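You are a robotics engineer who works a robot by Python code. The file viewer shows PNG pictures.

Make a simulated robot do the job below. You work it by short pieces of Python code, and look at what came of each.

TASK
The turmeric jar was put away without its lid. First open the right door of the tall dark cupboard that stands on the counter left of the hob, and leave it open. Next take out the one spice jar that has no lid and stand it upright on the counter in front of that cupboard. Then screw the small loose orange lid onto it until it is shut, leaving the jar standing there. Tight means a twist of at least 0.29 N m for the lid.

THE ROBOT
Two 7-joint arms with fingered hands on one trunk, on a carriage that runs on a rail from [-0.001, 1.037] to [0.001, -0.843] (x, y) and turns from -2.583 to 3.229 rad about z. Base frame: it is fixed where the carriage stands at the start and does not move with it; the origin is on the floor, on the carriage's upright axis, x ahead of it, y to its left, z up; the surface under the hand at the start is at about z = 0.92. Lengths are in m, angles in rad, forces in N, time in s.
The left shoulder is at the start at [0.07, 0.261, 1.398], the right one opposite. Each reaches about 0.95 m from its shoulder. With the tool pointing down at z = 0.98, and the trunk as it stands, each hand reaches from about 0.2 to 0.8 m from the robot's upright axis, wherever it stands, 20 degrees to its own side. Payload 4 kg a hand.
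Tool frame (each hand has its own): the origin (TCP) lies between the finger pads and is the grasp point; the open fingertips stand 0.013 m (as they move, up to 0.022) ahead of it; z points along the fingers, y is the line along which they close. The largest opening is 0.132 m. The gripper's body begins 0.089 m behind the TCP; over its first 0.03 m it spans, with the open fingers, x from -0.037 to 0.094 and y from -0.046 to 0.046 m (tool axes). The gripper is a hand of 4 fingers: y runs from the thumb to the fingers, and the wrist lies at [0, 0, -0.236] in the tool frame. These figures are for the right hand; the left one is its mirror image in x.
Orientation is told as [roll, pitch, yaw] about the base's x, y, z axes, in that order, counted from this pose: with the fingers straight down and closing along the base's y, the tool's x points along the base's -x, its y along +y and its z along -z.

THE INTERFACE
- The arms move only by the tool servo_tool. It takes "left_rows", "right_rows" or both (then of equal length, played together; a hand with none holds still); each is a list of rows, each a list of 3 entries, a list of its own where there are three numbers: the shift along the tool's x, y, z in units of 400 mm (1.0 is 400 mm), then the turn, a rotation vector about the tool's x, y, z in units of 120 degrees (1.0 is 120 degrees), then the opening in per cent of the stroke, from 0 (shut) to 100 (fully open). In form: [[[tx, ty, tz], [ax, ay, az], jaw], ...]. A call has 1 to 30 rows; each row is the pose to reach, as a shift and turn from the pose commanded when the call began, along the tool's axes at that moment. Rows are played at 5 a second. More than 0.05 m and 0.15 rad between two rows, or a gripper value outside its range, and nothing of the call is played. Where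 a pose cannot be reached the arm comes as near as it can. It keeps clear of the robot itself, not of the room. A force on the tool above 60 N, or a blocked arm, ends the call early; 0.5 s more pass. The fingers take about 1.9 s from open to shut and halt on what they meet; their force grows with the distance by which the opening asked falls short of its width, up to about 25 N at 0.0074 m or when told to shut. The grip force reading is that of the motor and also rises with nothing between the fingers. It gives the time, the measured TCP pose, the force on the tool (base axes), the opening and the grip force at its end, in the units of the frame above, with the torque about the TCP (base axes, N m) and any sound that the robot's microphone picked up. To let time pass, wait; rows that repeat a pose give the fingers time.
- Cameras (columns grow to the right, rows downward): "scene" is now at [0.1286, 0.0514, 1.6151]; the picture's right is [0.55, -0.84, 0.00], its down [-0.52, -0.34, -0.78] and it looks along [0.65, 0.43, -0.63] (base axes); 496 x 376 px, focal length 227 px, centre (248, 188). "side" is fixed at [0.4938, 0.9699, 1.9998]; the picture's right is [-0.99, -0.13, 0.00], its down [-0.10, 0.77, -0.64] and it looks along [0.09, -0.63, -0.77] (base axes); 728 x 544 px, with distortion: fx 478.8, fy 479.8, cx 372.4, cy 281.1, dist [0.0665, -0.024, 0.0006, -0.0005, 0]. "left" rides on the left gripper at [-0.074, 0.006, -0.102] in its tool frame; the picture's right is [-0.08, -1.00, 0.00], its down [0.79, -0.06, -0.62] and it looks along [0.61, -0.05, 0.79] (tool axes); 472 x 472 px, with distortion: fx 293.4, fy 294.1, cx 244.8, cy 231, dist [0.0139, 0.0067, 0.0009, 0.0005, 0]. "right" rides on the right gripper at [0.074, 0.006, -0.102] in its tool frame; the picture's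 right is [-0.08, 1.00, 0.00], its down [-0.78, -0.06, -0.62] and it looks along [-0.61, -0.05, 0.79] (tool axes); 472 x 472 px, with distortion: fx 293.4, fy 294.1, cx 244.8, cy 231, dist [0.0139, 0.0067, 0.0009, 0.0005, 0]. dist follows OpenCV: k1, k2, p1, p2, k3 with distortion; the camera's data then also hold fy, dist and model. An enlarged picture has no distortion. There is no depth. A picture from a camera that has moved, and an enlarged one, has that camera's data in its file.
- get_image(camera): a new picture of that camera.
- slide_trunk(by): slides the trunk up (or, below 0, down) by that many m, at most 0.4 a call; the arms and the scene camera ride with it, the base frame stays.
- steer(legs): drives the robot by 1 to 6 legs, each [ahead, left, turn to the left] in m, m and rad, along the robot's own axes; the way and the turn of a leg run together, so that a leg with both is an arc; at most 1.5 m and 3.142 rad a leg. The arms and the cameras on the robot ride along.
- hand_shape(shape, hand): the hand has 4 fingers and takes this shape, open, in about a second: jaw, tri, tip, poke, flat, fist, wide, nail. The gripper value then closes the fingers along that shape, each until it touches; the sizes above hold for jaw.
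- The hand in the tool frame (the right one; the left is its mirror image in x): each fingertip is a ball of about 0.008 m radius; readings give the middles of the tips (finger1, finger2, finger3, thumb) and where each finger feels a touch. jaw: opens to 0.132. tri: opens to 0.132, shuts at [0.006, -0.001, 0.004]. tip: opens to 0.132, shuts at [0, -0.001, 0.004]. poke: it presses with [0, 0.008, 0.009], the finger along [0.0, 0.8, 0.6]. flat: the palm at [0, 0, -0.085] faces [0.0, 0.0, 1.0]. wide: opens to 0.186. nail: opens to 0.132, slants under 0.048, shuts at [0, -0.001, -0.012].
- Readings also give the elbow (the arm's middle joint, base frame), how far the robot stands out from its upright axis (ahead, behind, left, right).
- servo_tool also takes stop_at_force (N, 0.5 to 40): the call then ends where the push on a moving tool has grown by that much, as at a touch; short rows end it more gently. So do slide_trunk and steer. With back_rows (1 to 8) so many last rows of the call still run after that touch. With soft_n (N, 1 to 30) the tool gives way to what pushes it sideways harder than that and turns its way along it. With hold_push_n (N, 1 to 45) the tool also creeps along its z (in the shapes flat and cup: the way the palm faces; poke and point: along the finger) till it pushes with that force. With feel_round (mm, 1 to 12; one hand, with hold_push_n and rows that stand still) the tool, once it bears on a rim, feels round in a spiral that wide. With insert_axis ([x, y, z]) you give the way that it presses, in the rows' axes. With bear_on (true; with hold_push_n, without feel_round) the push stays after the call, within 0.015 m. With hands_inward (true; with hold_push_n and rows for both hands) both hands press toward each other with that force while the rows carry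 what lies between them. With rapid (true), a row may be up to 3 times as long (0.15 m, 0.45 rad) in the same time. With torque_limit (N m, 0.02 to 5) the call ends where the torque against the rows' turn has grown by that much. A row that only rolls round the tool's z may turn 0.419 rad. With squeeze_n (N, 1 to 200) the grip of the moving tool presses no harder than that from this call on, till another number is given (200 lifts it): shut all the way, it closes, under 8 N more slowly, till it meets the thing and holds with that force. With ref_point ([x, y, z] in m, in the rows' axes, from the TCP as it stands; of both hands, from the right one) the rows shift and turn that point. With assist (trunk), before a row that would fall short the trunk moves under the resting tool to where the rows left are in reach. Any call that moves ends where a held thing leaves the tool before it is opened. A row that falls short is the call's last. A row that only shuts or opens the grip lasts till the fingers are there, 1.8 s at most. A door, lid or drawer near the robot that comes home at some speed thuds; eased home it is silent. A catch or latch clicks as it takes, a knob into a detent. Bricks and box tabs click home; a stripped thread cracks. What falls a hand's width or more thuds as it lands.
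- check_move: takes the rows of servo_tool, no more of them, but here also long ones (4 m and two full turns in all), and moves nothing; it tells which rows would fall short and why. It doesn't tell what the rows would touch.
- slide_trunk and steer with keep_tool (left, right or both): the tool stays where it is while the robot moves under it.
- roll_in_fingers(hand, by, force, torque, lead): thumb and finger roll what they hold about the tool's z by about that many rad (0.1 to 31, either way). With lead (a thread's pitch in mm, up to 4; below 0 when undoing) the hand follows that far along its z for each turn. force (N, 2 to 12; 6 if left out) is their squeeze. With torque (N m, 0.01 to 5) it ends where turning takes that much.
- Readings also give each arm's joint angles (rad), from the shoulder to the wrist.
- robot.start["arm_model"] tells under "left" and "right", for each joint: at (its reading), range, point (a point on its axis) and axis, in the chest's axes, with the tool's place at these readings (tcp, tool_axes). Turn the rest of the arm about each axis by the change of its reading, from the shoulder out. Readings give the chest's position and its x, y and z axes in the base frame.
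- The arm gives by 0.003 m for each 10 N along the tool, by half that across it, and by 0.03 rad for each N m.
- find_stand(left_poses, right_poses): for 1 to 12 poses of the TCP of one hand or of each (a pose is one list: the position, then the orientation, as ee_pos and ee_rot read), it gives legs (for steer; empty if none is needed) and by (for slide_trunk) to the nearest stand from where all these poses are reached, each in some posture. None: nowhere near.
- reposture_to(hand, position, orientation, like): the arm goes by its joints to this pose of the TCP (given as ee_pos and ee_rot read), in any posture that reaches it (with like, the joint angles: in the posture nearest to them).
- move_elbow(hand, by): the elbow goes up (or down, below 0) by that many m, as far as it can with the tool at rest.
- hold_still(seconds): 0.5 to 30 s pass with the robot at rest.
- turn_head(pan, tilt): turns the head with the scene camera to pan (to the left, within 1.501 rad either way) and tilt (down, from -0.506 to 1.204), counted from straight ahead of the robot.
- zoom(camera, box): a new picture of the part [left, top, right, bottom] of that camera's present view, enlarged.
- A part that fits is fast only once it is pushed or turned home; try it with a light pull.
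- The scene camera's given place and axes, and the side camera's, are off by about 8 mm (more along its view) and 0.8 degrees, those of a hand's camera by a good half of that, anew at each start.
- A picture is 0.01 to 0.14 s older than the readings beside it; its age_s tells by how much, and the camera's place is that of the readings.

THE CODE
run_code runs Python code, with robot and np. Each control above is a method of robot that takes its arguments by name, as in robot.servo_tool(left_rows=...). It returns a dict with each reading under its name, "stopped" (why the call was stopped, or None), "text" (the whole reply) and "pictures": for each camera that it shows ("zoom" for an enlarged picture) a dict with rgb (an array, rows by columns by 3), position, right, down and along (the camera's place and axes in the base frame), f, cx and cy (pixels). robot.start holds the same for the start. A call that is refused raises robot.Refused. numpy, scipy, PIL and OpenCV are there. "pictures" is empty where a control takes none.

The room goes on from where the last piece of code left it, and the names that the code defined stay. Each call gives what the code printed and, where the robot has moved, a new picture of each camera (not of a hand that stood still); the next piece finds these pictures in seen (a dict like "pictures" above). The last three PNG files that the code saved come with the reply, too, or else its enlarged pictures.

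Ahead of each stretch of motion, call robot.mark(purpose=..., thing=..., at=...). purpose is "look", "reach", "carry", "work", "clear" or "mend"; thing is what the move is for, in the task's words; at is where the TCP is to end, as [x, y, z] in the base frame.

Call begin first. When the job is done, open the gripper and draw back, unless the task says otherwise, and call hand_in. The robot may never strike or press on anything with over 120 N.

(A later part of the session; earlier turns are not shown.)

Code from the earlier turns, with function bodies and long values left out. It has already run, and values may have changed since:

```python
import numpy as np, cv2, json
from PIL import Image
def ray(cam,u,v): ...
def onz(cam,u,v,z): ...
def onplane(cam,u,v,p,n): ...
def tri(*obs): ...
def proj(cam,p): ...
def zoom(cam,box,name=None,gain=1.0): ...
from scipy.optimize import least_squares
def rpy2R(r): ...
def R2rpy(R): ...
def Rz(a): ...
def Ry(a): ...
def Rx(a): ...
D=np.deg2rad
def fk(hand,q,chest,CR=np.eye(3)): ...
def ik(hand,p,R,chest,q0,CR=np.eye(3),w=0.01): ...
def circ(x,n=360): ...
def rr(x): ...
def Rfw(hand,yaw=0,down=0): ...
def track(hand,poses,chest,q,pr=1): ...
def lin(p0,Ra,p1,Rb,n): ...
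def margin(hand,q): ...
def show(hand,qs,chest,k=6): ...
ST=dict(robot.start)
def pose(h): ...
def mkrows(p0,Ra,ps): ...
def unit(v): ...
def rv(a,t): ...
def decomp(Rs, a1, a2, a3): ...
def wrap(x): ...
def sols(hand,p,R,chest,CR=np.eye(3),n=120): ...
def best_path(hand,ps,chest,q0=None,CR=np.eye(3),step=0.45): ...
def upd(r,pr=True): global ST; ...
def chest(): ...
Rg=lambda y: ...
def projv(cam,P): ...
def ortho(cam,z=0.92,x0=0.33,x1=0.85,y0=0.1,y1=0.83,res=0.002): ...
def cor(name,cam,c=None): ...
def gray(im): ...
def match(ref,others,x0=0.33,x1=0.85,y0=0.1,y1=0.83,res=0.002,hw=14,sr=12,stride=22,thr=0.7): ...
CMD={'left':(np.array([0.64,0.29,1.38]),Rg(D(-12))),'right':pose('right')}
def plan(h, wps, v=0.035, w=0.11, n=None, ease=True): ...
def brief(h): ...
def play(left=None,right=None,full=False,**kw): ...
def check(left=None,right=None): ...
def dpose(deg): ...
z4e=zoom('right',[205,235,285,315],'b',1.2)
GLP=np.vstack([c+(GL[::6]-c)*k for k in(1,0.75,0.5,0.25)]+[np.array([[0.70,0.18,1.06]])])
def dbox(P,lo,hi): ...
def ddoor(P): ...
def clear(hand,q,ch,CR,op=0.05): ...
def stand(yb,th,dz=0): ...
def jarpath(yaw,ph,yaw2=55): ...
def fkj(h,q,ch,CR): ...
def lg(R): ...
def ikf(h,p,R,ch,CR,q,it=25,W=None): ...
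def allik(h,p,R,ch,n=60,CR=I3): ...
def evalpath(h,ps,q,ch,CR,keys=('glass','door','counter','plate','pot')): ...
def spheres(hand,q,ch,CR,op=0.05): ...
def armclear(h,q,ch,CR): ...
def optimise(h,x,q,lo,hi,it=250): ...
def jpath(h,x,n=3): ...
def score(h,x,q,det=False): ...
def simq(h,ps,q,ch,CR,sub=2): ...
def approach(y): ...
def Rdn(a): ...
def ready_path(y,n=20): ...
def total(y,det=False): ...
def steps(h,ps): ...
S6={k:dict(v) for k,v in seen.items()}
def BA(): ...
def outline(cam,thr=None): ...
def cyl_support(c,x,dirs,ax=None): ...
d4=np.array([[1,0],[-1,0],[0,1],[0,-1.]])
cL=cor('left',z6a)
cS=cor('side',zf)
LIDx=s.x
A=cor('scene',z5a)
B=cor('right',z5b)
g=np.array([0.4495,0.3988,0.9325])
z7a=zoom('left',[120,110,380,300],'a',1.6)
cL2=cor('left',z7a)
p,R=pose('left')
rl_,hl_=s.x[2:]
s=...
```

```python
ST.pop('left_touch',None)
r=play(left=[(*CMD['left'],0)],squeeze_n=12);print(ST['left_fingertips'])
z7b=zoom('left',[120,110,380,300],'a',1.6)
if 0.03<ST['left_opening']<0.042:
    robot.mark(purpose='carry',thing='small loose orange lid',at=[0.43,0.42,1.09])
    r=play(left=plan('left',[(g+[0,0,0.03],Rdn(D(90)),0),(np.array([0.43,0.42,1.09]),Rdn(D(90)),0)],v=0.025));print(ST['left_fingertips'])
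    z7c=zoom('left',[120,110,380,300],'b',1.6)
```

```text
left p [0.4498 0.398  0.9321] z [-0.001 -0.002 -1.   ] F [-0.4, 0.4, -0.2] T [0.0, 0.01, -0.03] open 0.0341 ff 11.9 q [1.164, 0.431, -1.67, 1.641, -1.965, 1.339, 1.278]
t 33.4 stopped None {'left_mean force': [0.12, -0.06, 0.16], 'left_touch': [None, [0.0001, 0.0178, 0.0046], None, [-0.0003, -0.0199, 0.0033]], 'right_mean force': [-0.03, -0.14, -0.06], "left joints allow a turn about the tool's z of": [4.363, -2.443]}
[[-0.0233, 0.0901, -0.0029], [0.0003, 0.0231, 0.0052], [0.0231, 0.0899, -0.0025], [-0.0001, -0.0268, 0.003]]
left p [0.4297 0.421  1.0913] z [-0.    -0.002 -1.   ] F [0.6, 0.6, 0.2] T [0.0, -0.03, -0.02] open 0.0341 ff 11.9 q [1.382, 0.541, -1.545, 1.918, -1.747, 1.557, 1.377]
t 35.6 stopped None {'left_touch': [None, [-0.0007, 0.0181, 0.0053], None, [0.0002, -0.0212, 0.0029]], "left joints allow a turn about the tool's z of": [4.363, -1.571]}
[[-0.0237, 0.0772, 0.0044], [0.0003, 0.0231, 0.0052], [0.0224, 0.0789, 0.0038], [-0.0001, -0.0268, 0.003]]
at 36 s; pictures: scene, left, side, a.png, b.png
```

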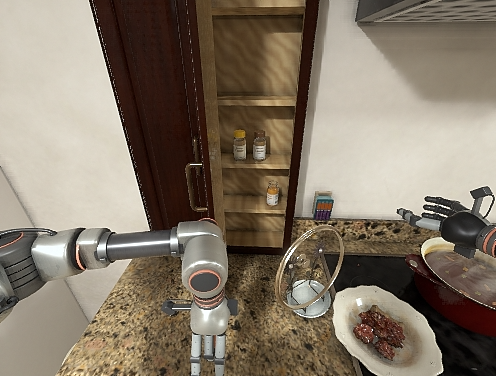

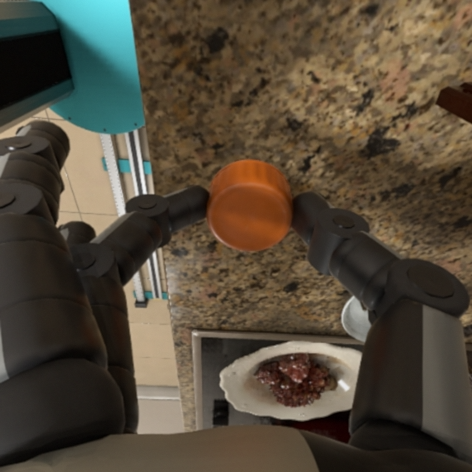

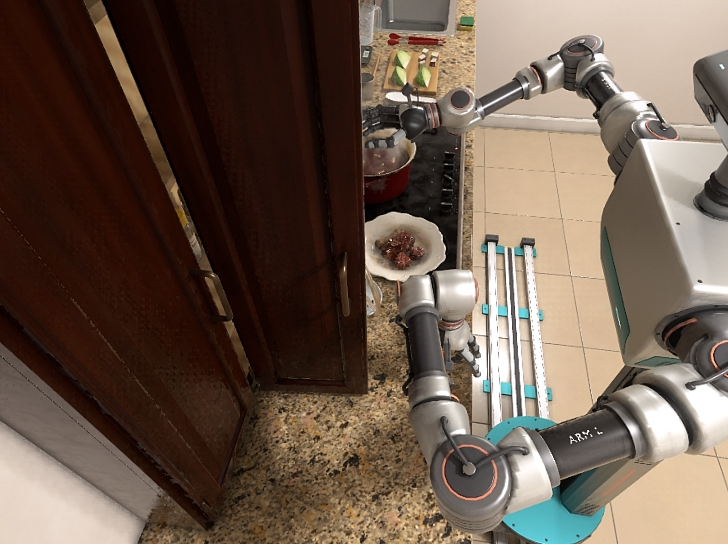

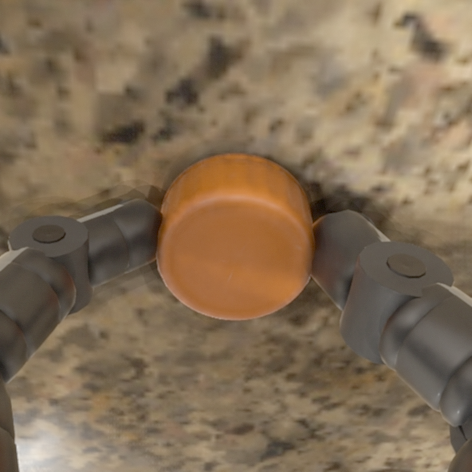

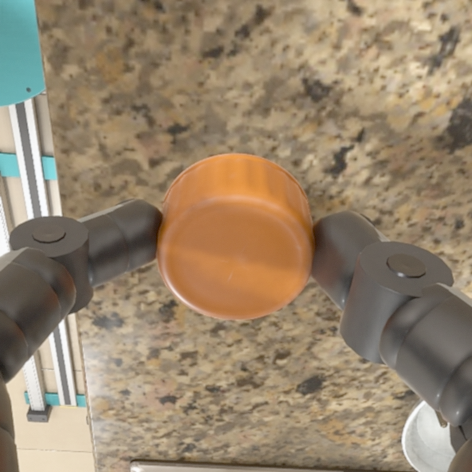

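```python
print(ST['left_elbow'],ST['right_elbow'])
robot.mark(purpose='reach',thing='turmeric jar without a lid',at=[0.937,0.275,1.171])
upd(robot.steer(legs=[[0,0.385,0]]),False);print(ST['stopped'])
upd(robot.turn_head(pan=-0.5,tilt=0.75))
for h in('left','right'): CMD[h]=pose(h)
```

```text
[0.4011, 0.7508, 1.3356] [0.1446, -0.297, 1.401]
None
t: 39.5
left_ee_pos: [0.431, 0.8009, 1.0907]
left_ee_rot: [0.001, 0.002, 1.56]
left_force: [-0.2, 0.8, -0.6]
left_wrist_torque: [-0.02, 0.0, 0.02]
left_opening: 0.0341
left_finger_force: 12.4
left_shape: tip
left_fingertips: [[-0.0237, 0.0772, 0.0044], [0.0003, 0.0231, 0.0052], [0.0224, 0.0789, 0.0038], [-0.0001, -0.0268, 0.003]]
left_touch: [-, [-0.0004, 0.0179, 0.0049], -, [0.0001, -0.0202, 0.0029]]
left_joint angles: [1.382, 0.541, -1.545, 1.916, -1.745, 1.557, 1.377]
left_elbow: [0.4041, 1.1329, 1.3373]
right_ee_pos: [0.6574, 0.3034, 1.3019]
right_ee_rot: [-0.005, 1.356, -2.853]
right_force: [-0.2, -1.2, 0.0]
right_wrist_torque: [0.02, 0.0, 0.03]
right_opening: 0.0629
right_finger_force: 0.1
right_shape: jaw
right_fingertips: [[0.023, 0.0404, 0.0053], [-0.0002, 0.0396, 0.005], [-0.0225, 0.0393, 0.0045], [-0.0003, -0.0416, 0.0031]]
right_joint angles: [1.773, 1.433, -2.093, 1.932, -0.525, -0.215, -2.653]
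right_elbow: [0.1445, 0.0858, 1.3983]
trunk travel left (down, up): [-0.876, 0.064]
robot x, y, heading: [-0.0045, 0.7135, -0.014]
stands out: [0.696, 0.218, 0.537, 1.766]
chest position: [-0.0008, 0.7116, 1.3998]
chest axes: [[0.9999, -0.0125, 0.0], [0.0125, 0.9999, -0.0002], [0.0, 0.0002, 1.0]]
head pan, tilt: [-0.499, 0.752]
at 40 s; pictures: scene, right, left, side
```

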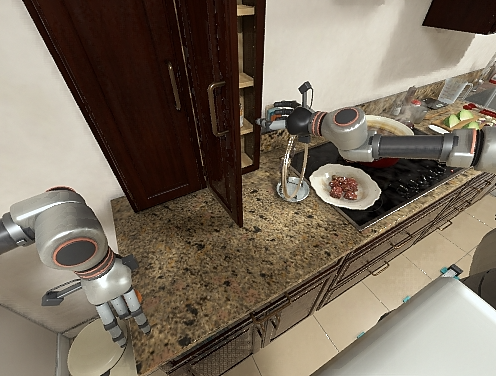

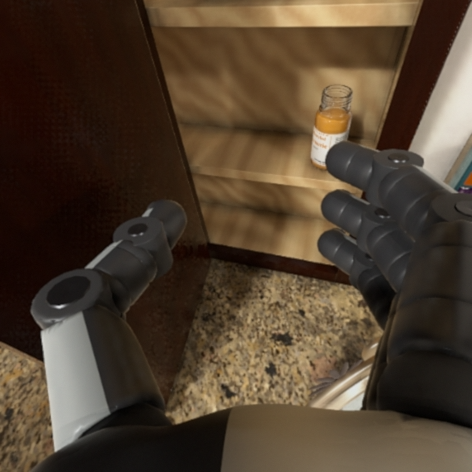

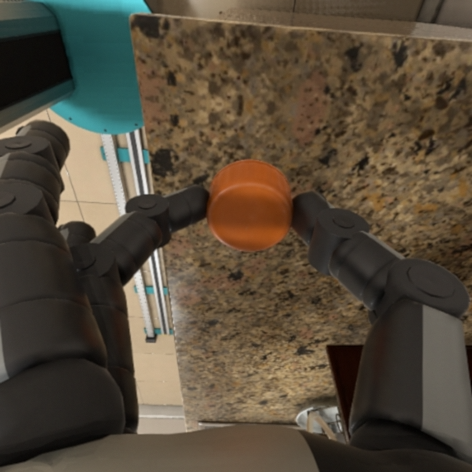

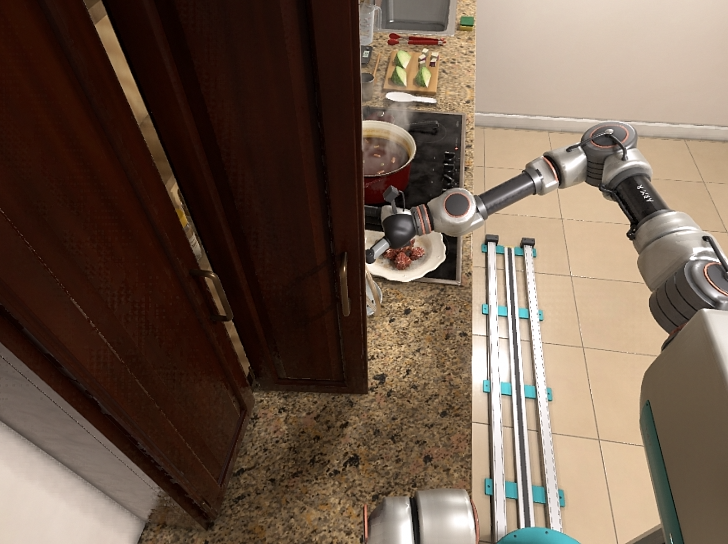

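```python
S8={k:dict(v) for k,v in seen.items()}
z8a=zoom('right',[280,60,420,200],'a',1.3)
C8=cor('right',z8a)
for nm,P in dict(mouth=[0.930,0.2774,1.232],mouth2=[0.936,0.2774,1.229],base=[0.936,0.277,1.13],corner=[0.892,0.226,1.129],frame=[0.868,0.228,1.21]).items(): print(nm,proj(C8,P))
```

```text
mouth [194.8597 105.3028]
mouth2 [194.8372 105.8679]
base [158.2008 336.8483]
corner [279.7575 420.731 ]
frame [329.5079 274.9716]
at 40 s; pictures: a.png
```

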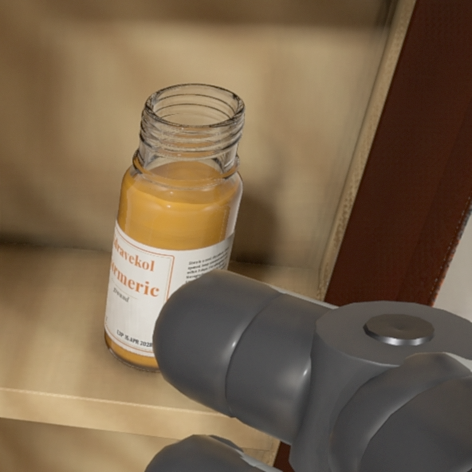

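```python
print(tri((C8,195,106),(cor('right',S6['right']),66,82),(A,254,96),(B,224,333)))
print('depth by size',0.0343*C8['f']/101,(np.array([0.933,0.2774,1.23])-C8['position'])@C8['along'])
ch,CR=chest();JAR=np.array([0.933,0.2774,1.130]);yawG=D(-21);phG=D(12)
RG=Rfw('right',yawG,phG);zf=np.array([np.cos(yawG),np.sin(yawG),0]);gJ=JAR+[0,0,0.042]+zf*0.003
P2=gJ-zf*0.055+[0,0,0.02]
ps=plan('right',[([0.74,0.322,1.275],Rfw('right',D(6),phG),46),([0.825,0.317,1.228],Rfw('right',D(-9),phG),45),(P2,Rfw('right',D(-19),phG),45)],v=0.025,w=0.06)
ps2=lin(*ps[-1][:2],gJ,RG,4)
Q,e=simq('right',ps+ps2,np.array(ST['right_joint angles']),ch,CR);print(len(ps),e)
for pr,q in zip(ps+ps2,Q):
    c=clear('right',q,ch,CR,0.059);print(np.round(pr[0],3),np.round(q,2),[c[k] for k in('glass','door','wallR','shelfU','shelfL')])
check(right=ps+[(*p,45) for p in ps2])
```

```text
(array([0.9187, 0.2785, 1.2371]), [0.0011666820373720161, 0.005287779574123453, 0.0017430568836217977, 0.004113884316402778])
depth by size 0.3382115841584158 0.3492076754108672
14 9.752339825663558e-05
[0.67  0.307 1.299] [ 1.77  1.39 -2.11  1.91 -0.5  -0.27 -2.65] [(0.073, 'fing'), (0.078, 'thumb'), (0.172, 'fing'), (0.187, 'fing'), (0.244, 'fing')]
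[0.685 0.312 1.294] [ 1.77  1.34 -2.12  1.89 -0.47 -0.33 -2.65] [(0.07, 'fing'), (0.072, 'thumb'), (0.16, 'fing'), (0.173, 'fing'), (0.23, 'fing')]
[0.702 0.317 1.289] [ 1.76  1.28 -2.13  1.87 -0.44 -0.4  -2.65] [(0.069, 'fing'), (0.067, 'thumb'), (0.146, 'fing'), (0.157, 'fing'), (0.214, 'fing')]
[0.721 0.32  1.283] [ 1.74  1.21 -2.14  1.83 -0.41 -0.47 -2.64] [(0.07, 'fing'), (0.062, 'thumb'), (0.131, 'fing'), (0.14, 'fing'), (0.197, 'fing')]
[0.74  0.322 1.275] [ 1.72  1.15 -2.15  1.78 -0.38 -0.53 -2.62] [(0.073, 'fing'), (0.06, 'thumb'), (0.116, 'fing'), (0.122, 'fing'), (0.179, 'fing')]
[0.759 0.322 1.266] [ 1.71  1.08 -2.15  1.73 -0.34 -0.6  -2.61] [(0.075, 'fing'), (0.059, 'thumb'), (0.101, 'fing'), (0.106, 'fing'), (0.16, 'fing')]
[0.777 0.321 1.257] [ 1.68  1.02 -2.15  1.68 -0.31 -0.66 -2.6 ] [(0.068, 'wrist'), (0.059, 'thumb'), (0.086, 'fing'), (0.093, 'fing'), (0.142, 'fing')]
[0.795 0.32  1.246] [ 1.66  0.96 -2.16  1.62 -0.27 -0.71 -2.59] [(0.055, 'wrist'), (0.057, 'wrist'), (0.073, 'fing'), (0.081, 'fing'), (0.123, 'fing')]
[0.812 0.318 1.235] [ 1.63  0.89 -2.16  1.55 -0.23 -0.75 -2.58] [(0.045, 'wrist'), (0.043, 'wrist'), (0.06, 'fing'), (0.073, 'fing'), (0.105, 'fing')]
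[0.83  0.316 1.225] [ 1.61  0.83 -2.15  1.47 -0.19 -0.79 -2.56] [(0.039, 'wrist'), (0.033, 'wrist'), (0.049, 'fing'), (0.068, 'fing'), (0.087, 'fing')]
[0.846 0.312 1.215] [ 1.58  0.77 -2.15  1.39 -0.15 -0.8  -2.55] [(0.036, 'wrist'), (0.027, 'wrist'), (0.039, 'fing'), (0.068, 'fing'), (0.07, 'fing')]
[0.861 0.306 1.206] [ 1.55  0.72 -2.15  1.3  -0.12 -0.81 -2.55] [(0.035, 'wrist'), (0.024, 'wrist'), (0.03, 'fing'), (0.071, 'fing'), (0.054, 'fing')]
[0.874 0.301 1.198] [ 1.53  0.67 -2.15  1.22 -0.09 -0.81 -2.54] [(0.036, 'fore'), (0.023, 'wrist'), (0.024, 'fing'), (0.073, 'cam'), (0.042, 'fing')]
[0.884 0.296 1.192] [ 1.51  0.64 -2.15  1.15 -0.06 -0.8  -2.53] [(0.036, 'fore'), (0.022, 'wrist'), (0.019, 'fing'), (0.062, 'cam'), (0.032, 'fing')]
[0.897 0.291 1.187] [ 1.49  0.6  -2.15  1.06 -0.05 -0.76 -2.52] [(0.033, 'fore'), (0.026, 'wrist'), (0.014, 'fing'), (0.05, 'cam'), (0.024, 'fing')]
[0.91  0.286 1.182] [ 1.47  0.56 -2.15  0.96 -0.05 -0.71 -2.51] [(0.03, 'fore'), (0.03, 'wrist'), (0.009, 'fing'), (0.039, 'cam'), (0.019, 'fing')]
[0.923 0.281 1.177] [ 1.44  0.51 -2.15  0.84 -0.04 -0.65 -2.5 ] [(0.028, 'fore'), (0.034, 'wrist'), (0.004, 'fing'), (0.029, 'cam'), (0.014, 'fing')]
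[0.936 0.276 1.172] [ 1.41  0.45 -2.15  0.7  -0.02 -0.59 -2.48] [(0.029, 'fore'), (0.038, 'wrist'), (-0.001, 'fing'), (0.021, 'cam'), (0.009, 'fing')]
every row is in reach
at 40 s; pictures: scene, side
```

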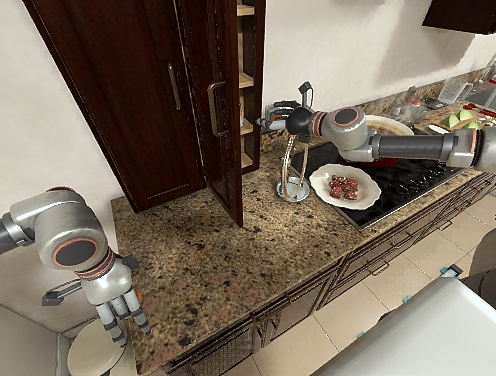

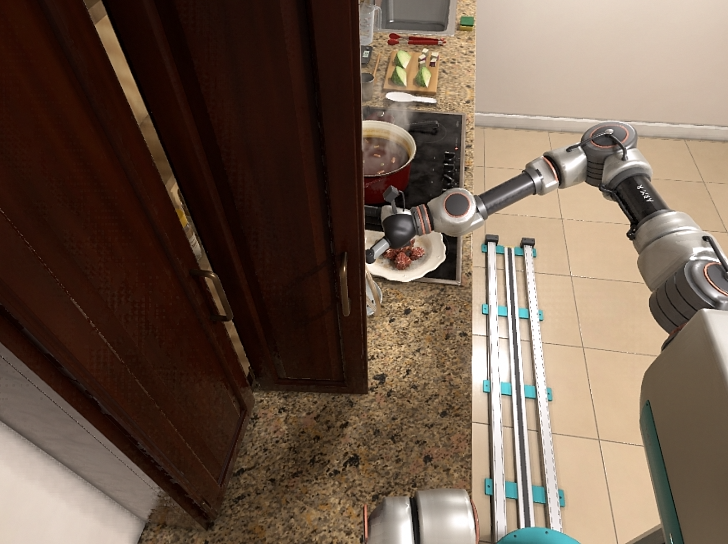

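```python
P2=gJ-zf*0.07+[0,0,0.025]
ps=plan('right',[([0.74,0.322,1.275],Rfw('right',D(6),phG),46),([0.82,0.317,1.23],Rfw('right',D(-9),phG),45),(P2,Rfw('right',D(-17),phG),45)],v=0.025,w=0.06)
r=play(right=ps)
S9={k:dict(v) for k,v in seen.items()}
z9a=zoom('right',[130,0,400,270],'a',1.3);z9b=zoom('scene',[220,80,380,210],'b',1.4)
```

```text
right p [0.8692 0.2989 1.1973] z [ 0.937 -0.283 -0.204] F [-0.2, 1.4, 0.4] T [-0.02, -0.02, 0.01] open 0.0597 ff 0.1 q [1.539, 0.695, -2.152, 1.258, -0.099, -0.819, -2.534]
t 42.8 stopped None {'left_touch': [None, [0.0005, 0.0184, 0.0056], None, [0.0003, -0.0202, 0.0031]], "right joints allow a turn about the tool's z of": [6.283, -0.698]}
at 43 s; pictures: scene, right, side, a.png, b.png
```

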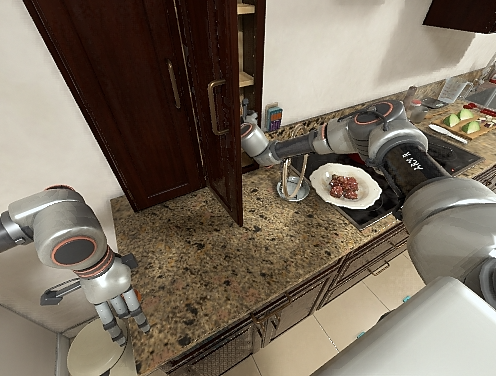

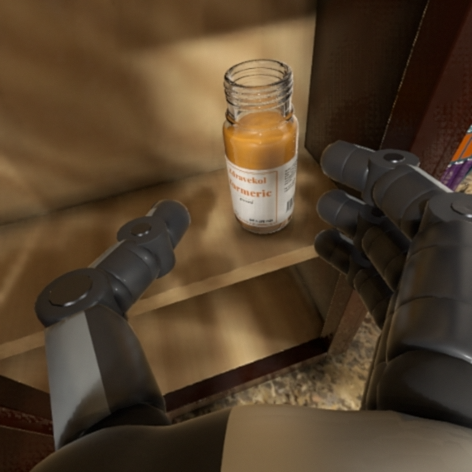

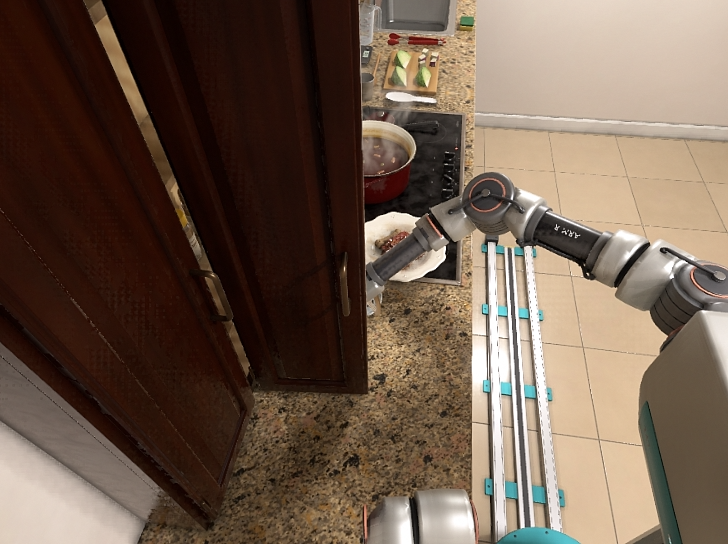

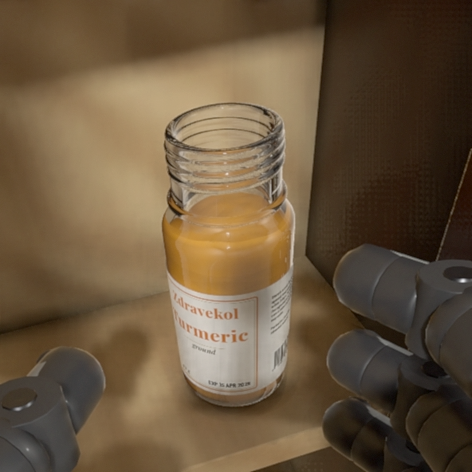

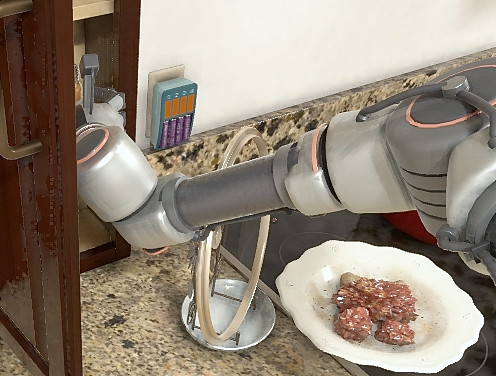

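```python
C9=cor('right',z9a)
def ring(c,r,n=180):
    t=np.linspace(0,2*np.pi,n);return np.c_[np.cos(t),np.sin(t),0*t]*r+c
def sup(c,P): return (projv(c,P)@d4.T).max(0)
def res(x):
    Rm=ring(x[:3],x[3]);a=sup(C9,Rm);b=sup(C8,Rm);sa=sup(A,Rm);sb=sup(B,Rm)
    return np.r_[a[[0,1,3]]-[283,-166,-103],(a[2]-152)*0.3,(b[[0,1,3]]-[244,-145,-84])*0.6,(sa[[0,1,3]]-[285,-224,-83])*0.15,(sb[[0,1,2]]-[268,-180,360])*0.15]
s=least_squares(res,[0.93,0.277,1.23,0.017],x_scale=0.001);print(s.x,np.round(s.fun,1));JM=s.x
s2=least_squares(lambda x:np.r_[sup(C9,ring(np.r_[JM[:2],x[0]],0.0205))[2]-407,sup(C9,ring(np.r_[JM[:2],JM[2]-0.036],x[1]))[:2]-[296,-163]],[1.13,0.022],x_scale=0.001);print(s2.x,s2.fun)
c=cor('right',S9['right'])
print('shelf front',[onz(c,u,v,1.129) for u,v in((0,345),(200,283),(315,244))],'back',[onz(c,u,v,1.129) for u,v in((0,225),(200,174),(305,147))])
print('frame',[onplane(c,u,v,[0.868,0,0],[1,0,0]) for u,v in((428,0),(381,143),(324,335))])
print(tri((c,324,336),(cor('right',S8['right']),352,275)))
```

```text
[0.9218 0.2776 1.2361 0.0161] [ 0.1  0.2 -0.2  0.2 -0.1 -0.2  0.7 -0.3  0.1 -0.2 -1.1  0.5 -1. ]
[1.1397 0.0218] [-0.     -0.1939  0.2022]
shelf front [array([0.5963, 0.5516, 1.129 ]), array([0.7034, 0.3854, 1.129 ]), array([0.781 , 0.2742, 1.129 ])] back [array([0.7253, 0.6812, 1.129 ]), array([0.874 , 0.4522, 1.129 ]), array([0.9646, 0.3122, 1.129 ])]
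frame [array([0.868 , 0.2242, 1.3296]), array([0.868 , 0.2242, 1.2086]), array([0.868 , 0.2153, 0.6625])]
(array([0.5695, 0.276 , 1.4003]), [1.2166800518597628e-16, 1.2428538230640282e-16])
at 43 s; pictures: none, as the robot has not moved
```

```python
S9={k:dict(v) for k,v in seen.items()};c=cor('right',S9['right']);c8=cor('right',S8['right'])
for z in(1.13,1.138):
    print(z,'front',[onz(c,u,v,z) for u,v in((0,345),(200,283),(315,244))],[onz(c8,u,v,z) for u,v in((190,163),(320,179))],[onz(A,u,v,z) for u,v in((0,283),(338,292))])
    print('   back corner',onz(C9,306,254,z),onz(cor('right',z4e),97,276,z))
print('frame',[onplane(c,u,v,[0.868,0,0],[1,0,0]) for u,v in((428,0),(381,143),(324,335))])
print('frame foot',tri((c,326,337),(c8,354,272)))
print('label text',tri((C9,208,384),(C8,118,335),(A,221,243),(B,260,144)))
print(ST['right_fingertips'])
```

```text
1.13 front [array([0.8878, 0.4555, 1.13  ]), array([0.8864, 0.3351, 1.13  ]), array([0.8884, 0.2521, 1.13  ])] [array([0.8948, 0.4766, 1.13  ]), array([0.8927, 0.2814, 1.13  ])] [array([0.8918, 0.4154, 1.13  ]), array([0.8929, 0.2258, 1.13  ])]
   back corner [0.9978 0.2079 1.13  ] [0.9993 0.2135 1.13  ]
1.138 front [array([0.8826, 0.4492, 1.138 ]), array([0.8812, 0.3347, 1.138 ]), array([0.8831, 0.2556, 1.138 ])] [array([0.8851, 0.4707, 1.138 ]), array([0.8832, 0.2813, 1.138 ])] [array([0.88  , 0.4142, 1.138 ]), array([0.8811, 0.2275, 1.138 ])]
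   back corner [0.9872 0.2136 1.138 ] [0.9907 0.2151 1.138 ]
frame [array([0.868 , 0.2417, 1.2677]), array([0.868 , 0.242 , 1.2196]), array([0.868 , 0.2382, 1.0022])]
frame foot (array([0.8956, 0.202 , 0.9117]), [0.008049788333573782, 0.008049788333573725])
label text (array([0.9094, 0.2929, 1.1493]), [0.00040863835644811935, 0.0006249066661869464, 0.0014462364058856795, 0.002113735974643273])
[[0.0231, 0.0376, 0.0056], [-0.0005, 0.0382, 0.005], [-0.0229, 0.0383, 0.0047], [-0.0006, -0.0391, 0.0033]]
at 43 s; pictures: none, as the robot has not moved
```

```python
JAR=np.array([0.922,0.2776,1.139]);yawG=D(-21);RG=Rfw('right',yawG,phG)
err=pose('right')[0]-CMD['right'][0];print('err',err)
gJ=JAR+[0,0,0.038]+0.001*np.array([-zf[1],zf[0],0])
ps=plan('right',[(gJ-zf*0.03+[0,0,0.008],RG,45),(gJ,RG,45)],v=0.014,w=0.04)
Q,e=simq('right',ps,np.array(ST['right_joint angles']),*chest())
for pr,q in zip(ps,Q):
    c=clear('right',q,*chest(),0.059);print(np.round(pr[0],3),[c[k] for k in('glass','door','wallR','shelfU')])
r=play(right=ps)
z10=zoom('right',[110,20,400,310],'a',1.3)
```

```text
err [-0.0013 -0.0025  0.0003]
[0.876 0.298 1.193] [(0.034, 'fore'), (0.023, 'wrist'), (0.021, 'fing'), (0.071, 'cam')]
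[0.885 0.294 1.189] [(0.034, 'fore'), (0.023, 'wrist'), (0.017, 'fing'), (0.062, 'cam')]
[0.895 0.289 1.185] [(0.034, 'fore'), (0.023, 'wrist'), (0.012, 'fing'), (0.052, 'cam')]
[0.906 0.285 1.181] [(0.03, 'fore'), (0.028, 'wrist'), (0.008, 'fing'), (0.043, 'cam')]
[0.915 0.281 1.179] [(0.028, 'fore'), (0.032, 'wrist'), (0.004, 'fing'), (0.035, 'cam')]
[0.922 0.279 1.177] [(0.027, 'fore'), (0.035, 'wrist'), (0.002, 'fing'), (0.029, 'cam')]
right p [0.9208 0.2799 1.1749] z [ 0.914 -0.35  -0.204] F [-0.3, 0.5, 0.6] T [-0.02, 0.01, 0.01] open 0.0597 ff 0.1 q [1.443, 0.52, -2.145, 0.864, -0.035, -0.672, -2.503]
t 44.4 stopped None {'left_touch': [None, [-0.0001, 0.0188, 0.0053], None, [-0.0001, -0.0203, 0.003]], "right joints allow a turn about the tool's z of": [6.283, -0.698]}
at 44 s; pictures: scene, right, side, a.png
```

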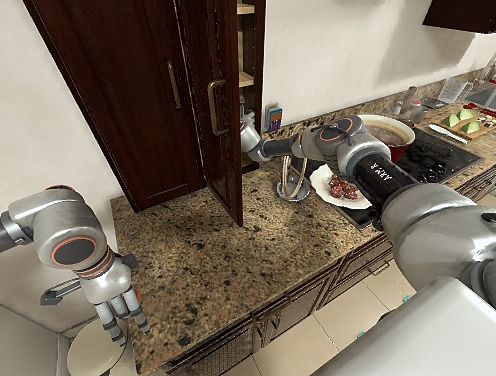

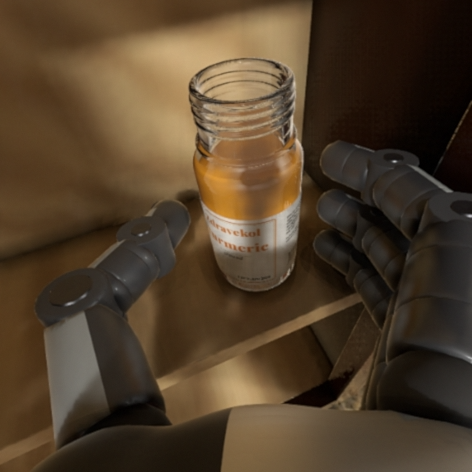

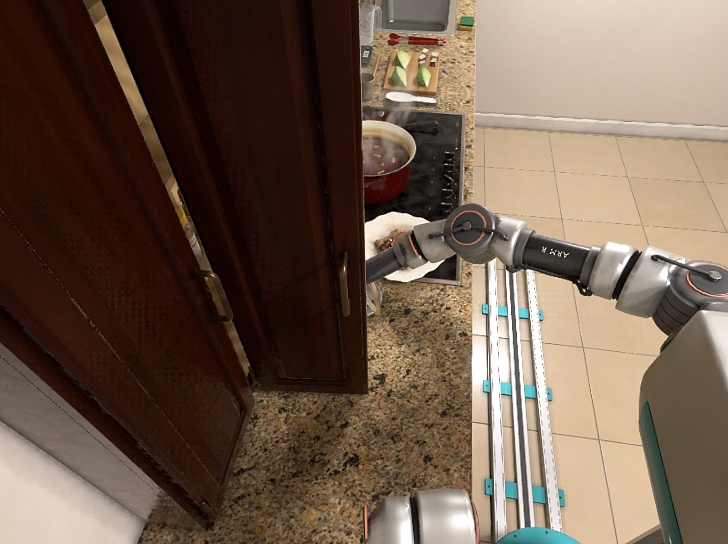

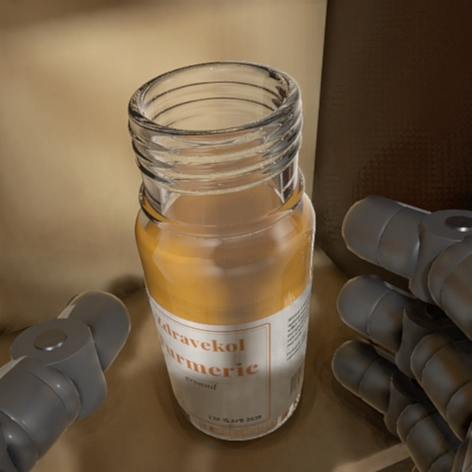

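```python
S10={k:dict(v) for k,v in seen.items()};C10=cor('right',z10)
def res(x):
    Rm=ring(x[:3],x[3]);a=sup(C9,Rm);b=sup(C8,Rm);c=sup(C10,Rm)
    return np.r_[a[[0,1,3]]-[283,-166,-103],(a[2]-152)*0.3,(b[[0,1,3]]-[244,-145,-84])*0.6,c[[0,1,3]]-[302,-128,-61],(c[2]-137)*0.3]
s=least_squares(res,JM,x_scale=0.001);print(s.x,np.round(s.fun,1))
s=least_squares(lambda x:np.r_[sup(C10,ring(x[:3],0.0163))-[302,-128,137,-61]]*[1,1,.3,1],JM[:3],x_scale=0.001);print(s.x,np.round(s.fun,1));M10=s.x
p,R=pose('right');print('axis in tool at TCP height',R.T@(np.r_[M10[:2],p[2]]-p),'mouth',R.T@(M10-p))
s2=least_squares(lambda x:np.r_[sup(C10,ring(np.r_[M10[:2],x[0]],0.0205))[2]-441],[1.13],x_scale=0.001);print('base',s2.x)
im=z10['rgb'].copy()
for h,r_ in((0,.0163),(.018,.0165),(.028,.0165),(.036,.0218),(.097,.0205)):
    cv2.polylines(im,[np.int32(projv(C10,ring(M10-[0,0,h],r_)))],True,(0,255,0),1)
Image.fromarray(im).resize((944,944)).save('a.png')
```

```text
[0.9253 0.2776 1.2344 0.0166] [-3.2  4.1 -1.5  0.7  0.7  0.2  0.9  1.9 -2.9  1.  -0.5]
[0.923  0.2789 1.2353] [-0. -0.  0.  0.]
axis in tool at TCP height [0.0005 0.0002 0.0024] mouth [ 0.0596  0.     -0.0099]
base [1.1402]
at 44 s; pictures: a.png
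```

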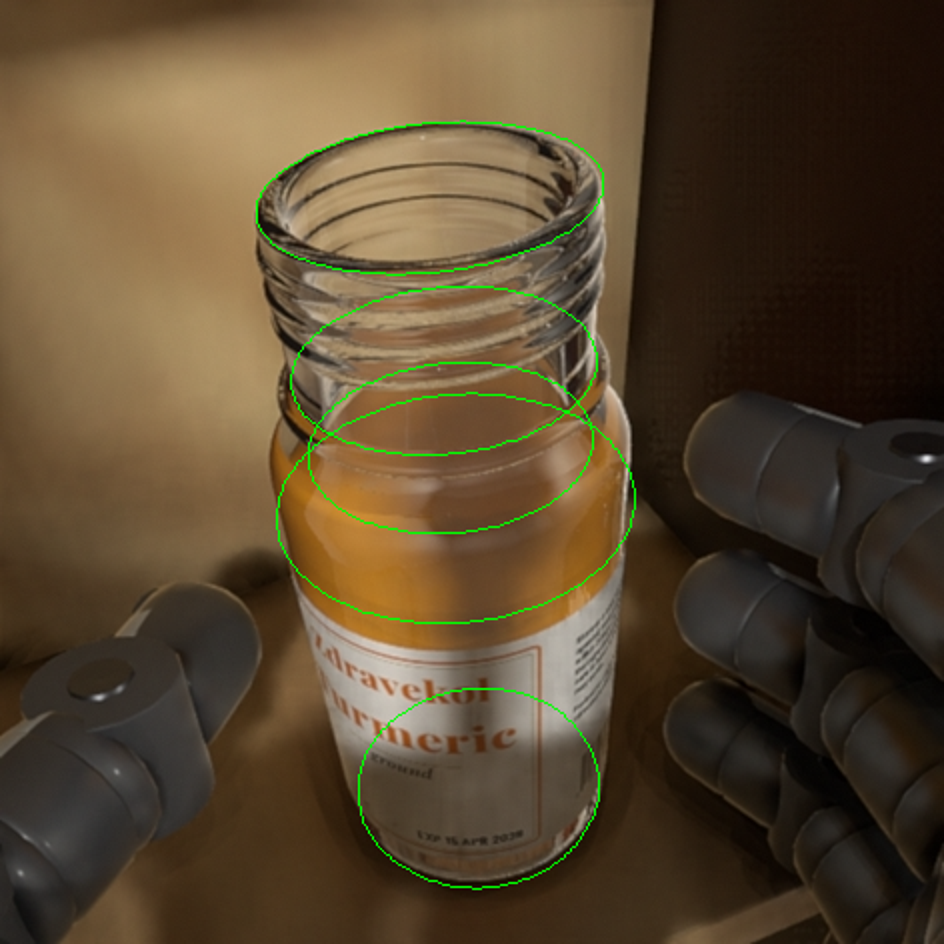

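```python
g2=CMD['right'][0]+zf*0.0025
r=play(right=[(g2,RG,38),(g2,RG,33),(g2,RG,0)]);print(ST['right_fingertips'])
z11=zoom('right',[110,20,400,310],'a',1.3)
```

```text
right p [0.9231 0.2766 1.1754] z [ 0.914 -0.351 -0.204] F [0.1, 0.3, -0.1] T [-0.01, 0.01, 0.03] open 0.0369 ff 25.3 q [1.442, 0.513, -2.145, 0.845, -0.031, -0.66, -2.503]
t 46.3 stopped None {'left_mean force': [0.04, -0.23, -0.15], 'left_touch': [None, [-0.0002, 0.0178, 0.0048], None, [0.0002, -0.0198, 0.0022]], 'right_mean force': [0.08, -0.03, 0.27], 'right_touch': [[0.0227, 0.0208, 0.0033], [-0.0006, 0.0219, 0.004], [-0.023, 0.0222, 0.0058], [-0.0001, -0.0198, 0.0029]], "right joints allow a turn about the tool's z of": [6.283, -0.698]}
[[0.0229, 0.0258, 0.0048], [0.0002, 0.0288, 0.0046], [-0.0229, 0.0267, 0.0049], [0.0, -0.0258, 0.0032]]
at 46 s; pictures: scene, right, side, a.png
```

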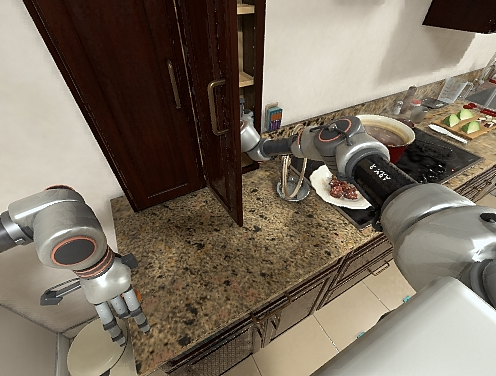

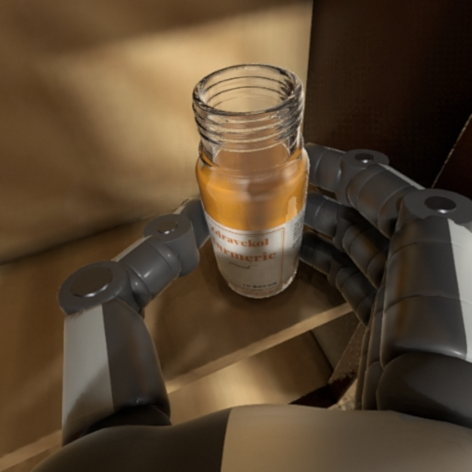

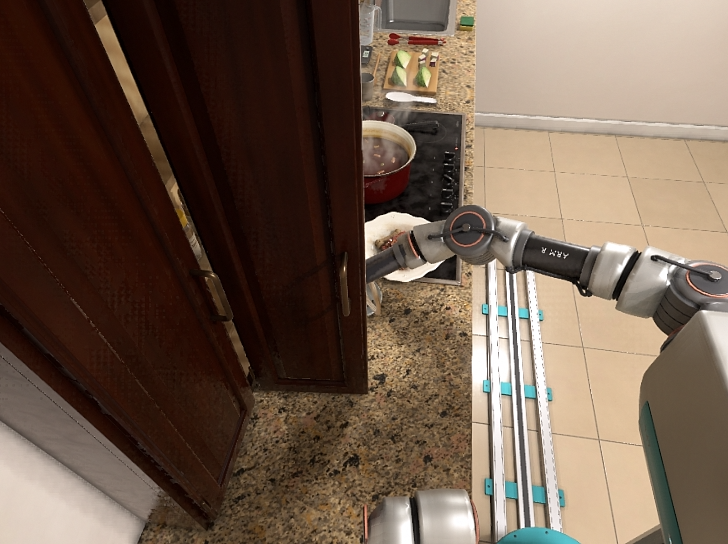

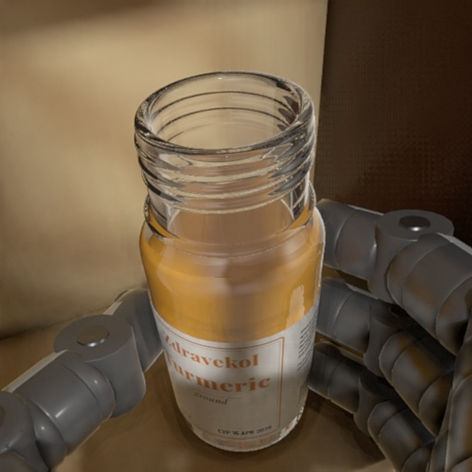

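```python
ch,CR=chest();g2=CMD['right'][0];AY=D(54);DEST=np.array([0.49,0.555,0.9515]);RD=Rfw('right',AY,phG)
W=[(g2+[0,0,0.012]-zf*0.006,RG,0),(np.array([0.87,0.30,1.212]),Rfw('right',D(-14),phG),0),(np.array([0.81,0.32,1.24]),Rfw('right',D(-5),phG),0),(np.array([0.66,0.33,1.275]),Rfw('right',D(17),phG),0),(np.array([0.50,0.365,1.17]),Rfw('right',D(23),phG),0),(np.array([0.48,0.51,1.04]),Rfw('right',D(48),phG),0),(DEST+[0,0,0.015],RD,0)]
ps=plan('right',W,n=44)
ps=[(ps[0][0]*0.35+g2*0.65,ps[0][1],0)]+ps
Q,e=simq('right',ps,np.array(ST['right_joint angles']),ch,CR);print(len(ps),e,steps('right',ps))
for pr,q in list(zip(ps,Q))[::2]:
    c=clear('right',q,ch,CR,0.04);J=pr[0]+np.array([[0,0,-0.03],[0,0,0.05]]);dj=min(np.linalg.norm(J[:,None]-GLP[None],axis=2).min(),ddoor(J).min())-0.023
    print(np.round(pr[0],3),np.round(q,2),[c[k][0] for k in('glass','door','wallR','shelfU','counter','plate')],round(dj,3))
PSC=ps;check(right=ps[::2])
# left hand over the jar afterwards
qL=np.array(ST['left_joint angles']);QL,e=simq('left',lin(*pose('left'),DEST+[0,0,0.09],Rdn(D(62)),8)+lin(DEST+[0,0,0.09],Rdn(D(62)),DEST+[0,0,0.06],Rdn(D(10)),4),qL,ch,CR);print(e,np.round(QL[[7,-1]],2),[armclear('left',q,ch,CR) for q in QL[[7,-1]]])
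```

```text
45 9.343087806174448e-05 (np.float64(0.025460439015512176), np.float64(0.05161182722913222))
[0.923 0.278 1.18 ] [ 1.45  0.52 -2.15  0.86 -0.01 -0.66 -2.52] [0.029, 0.035, 0.008, 0.027, 0.213, 0.251] 0.166
[0.914 0.282 1.193] [ 1.49  0.56 -2.15  0.96 -0.02 -0.7  -2.54] [0.033, 0.035, 0.012, 0.032, 0.225, 0.258] 0.16
[0.893 0.291 1.203] [ 1.53  0.65 -2.14  1.13 -0.07 -0.73 -2.55] [0.032, 0.035, 0.019, 0.054, 0.235, 0.262] 0.146
[0.866 0.301 1.214] [ 1.57  0.74 -2.15  1.29 -0.13 -0.75 -2.55] [0.028, 0.036, 0.033, 0.061, 0.245, 0.266] 0.132
[0.839 0.312 1.228] [ 1.61  0.82 -2.15  1.44 -0.18 -0.75 -2.57] [0.033, 0.04, 0.049, 0.059, 0.258, 0.273] 0.119
[0.808 0.32  1.241] [ 1.65  0.92 -2.15  1.57 -0.24 -0.72 -2.59] [0.046, 0.05, 0.07, 0.072, 0.271, 0.277] 0.109
[0.773 0.323 1.252] [ 1.68  1.03 -2.15  1.69 -0.32 -0.65 -2.6 ] [0.067, 0.062, 0.096, 0.097, 0.282, 0.276] 0.103
[0.734 0.325 1.263] [ 1.71  1.15 -2.15  1.8  -0.4  -0.55 -2.62] [0.068, 0.061, 0.128, 0.13, 0.293, 0.275] 0.098
[0.694 0.327 1.272] [ 1.73  1.28 -2.13  1.89 -0.49 -0.43 -2.61] [0.062, 0.061, 0.163, 0.167, 0.301, 0.274] 0.093
[0.655 0.331 1.275] [ 1.7   1.39 -2.08  1.95 -0.63 -0.3  -2.56] [0.065, 0.06, 0.199, 0.203, 0.306, 0.271] 0.087
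[0.613 0.335 1.264] [ 1.67  1.48 -2.09  2.05 -0.71 -0.3  -2.55] [0.068, 0.058, 0.239, 0.246, 0.296, 0.261] 0.079
[0.569 0.342 1.241] [ 1.62  1.57 -2.1   2.12 -0.91 -0.31 -2.42] [0.071, 0.059, 0.283, 0.291, 0.278, 0.243] 0.074
[0.53  0.35  1.211] [ 1.58  1.62 -2.15  2.16 -1.15 -0.34 -2.25] [0.078, 0.073, 0.321, 0.334, 0.256, 0.224] 0.081
[0.505 0.36  1.181] [ 1.54  1.62 -2.21  2.16 -1.31 -0.4  -2.15] [0.087, 0.087, 0.348, 0.365, 0.23, 0.207] 0.089
[0.496 0.375 1.156] [ 1.52  1.58 -2.24  2.12 -1.49 -0.43 -2.  ] [0.094, 0.09, 0.361, 0.38, 0.205, 0.19] 0.086
[0.49  0.402 1.131] [ 1.49  1.5  -2.26  2.08 -1.62 -0.47 -1.9 ] [0.107, 0.081, 0.375, 0.393, 0.18, 0.175] 0.078
[0.485 0.435 1.105] [ 1.45  1.38 -2.29  2.04 -1.66 -0.54 -1.88] [0.123, 0.066, 0.394, 0.406, 0.154, 0.163] 0.074
[0.482 0.468 1.08 ] [ 1.4   1.27 -2.3   1.99 -1.69 -0.59 -1.87] [0.142, 0.063, 0.41, 0.419, 0.129, 0.157] 0.078
[0.48  0.496 1.055] [ 1.35  1.16 -2.31  1.92 -1.73 -0.63 -1.84] [0.163, 0.071, 0.421, 0.432, 0.104, 0.155] 0.088
[0.48  0.517 1.031] [ 1.32  1.07 -2.31  1.85 -1.77 -0.66 -1.8 ] [0.152, 0.076, 0.428, 0.446, 0.08, 0.155] 0.098
[0.483 0.532 1.008] [ 1.27  0.99 -2.3   1.78 -1.78 -0.69 -1.78] [0.143, 0.079, 0.433, 0.458, 0.057, 0.155] 0.105
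[0.486 0.545 0.986] [ 1.24  0.92 -2.3   1.7  -1.8  -0.72 -1.75] [0.135, 0.077, 0.432, 0.469, 0.035, 0.153] 0.11
[0.49  0.555 0.966] [ 1.21  0.86 -2.3   1.63 -1.83 -0.75 -1.71] [0.13, 0.077, 0.424, 0.476, 0.015, 0.152] 0.115
every row is in reach
1.87980249560892e-05 [[ 1.34 -0.15 -1.59  1.1  -1.78  1.49  0.78]
 [ 1.32 -0.16 -1.65  1.06 -1.77  1.42 -0.14]] [array([0.2396, 0.0744, 0.3229, 0.4156, 0.1846]), array([0.2237, 0.0752, 0.2929, 0.3858, 0.1818])]
at 46 s; pictures: scene, side
```

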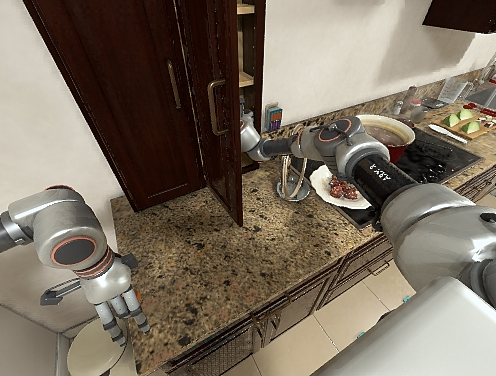

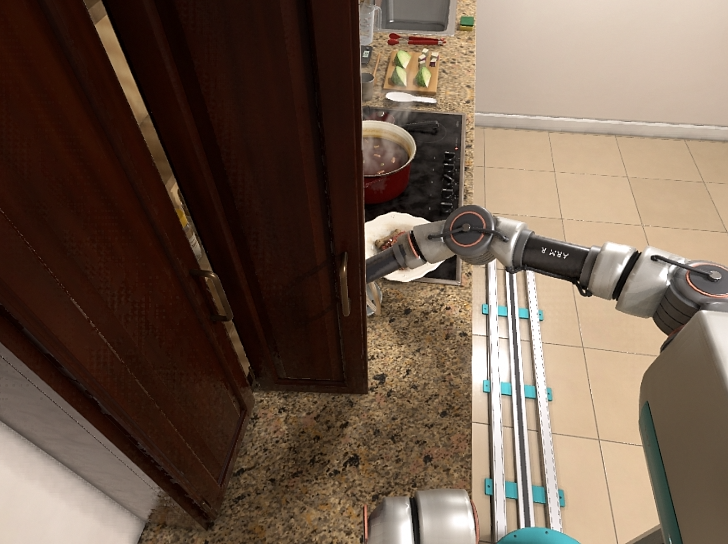

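```python
fine=plan('right',W,n=600,ease=False)
d=np.r_[0.006,0.01,0.014,0.018,0.022,0.026,[0.03]*2,[0.034]*16,0.03,0.027,0.023,0.018,0.013,0.007];t=np.cumsum(d)/d.sum()
ps=[fine[min(599,int(round(x*600))-1)] for x in t];print(len(ps),steps('right',ps),[np.round(p[0],3) for p in ps[:5]])
Q,e=simq('right',ps,np.array(ST['right_joint angles']),ch,CR);print(e,np.min([armclear('right',q,ch,CR) for q in Q],0))
robot.mark(purpose='carry',thing='turmeric jar without a lid',at=list(map(float,DEST)))
r=play(right=ps)
z12=zoom('right',[110,20,400,310],'a',1.3)
```

```text
30 (np.float64(0.037984240286255105), np.float64(0.08000505689767246)) [array([0.923, 0.278, 1.182]), array([0.918, 0.28 , 1.19 ]), array([0.909, 0.284, 1.197]), array([0.894, 0.29 , 1.203]), array([0.875, 0.298, 1.21 ])]
9.140067983429036e-05 [0.029  0.0339 0.0517 0.158  0.2431]
right p [0.4905 0.5553 0.9653] z [ 0.575  0.791 -0.208] F [0.2, 0.1, -1.7] T [0.01, -0.01, -0.02] open 0.0364 ff 24.8 q [1.1, 0.911, -2.124, 1.627, -1.944, -0.653, -1.665]
t 52.7 stopped None {'left_touch': [None, [-0.0001, 0.0182, 0.0048], None, [0.0002, -0.0193, 0.0029]], 'right_touch': [[0.0226, 0.0201, 0.0029], [-0.0003, 0.0219, 0.004], [-0.023, 0.0207, 0.0054], [0.0002, -0.0203, 0.0027]], "right joints allow a turn about the tool's z of": [4.712, -1.92]}
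at 53 s; pictures: scene, right, side, a.png
```

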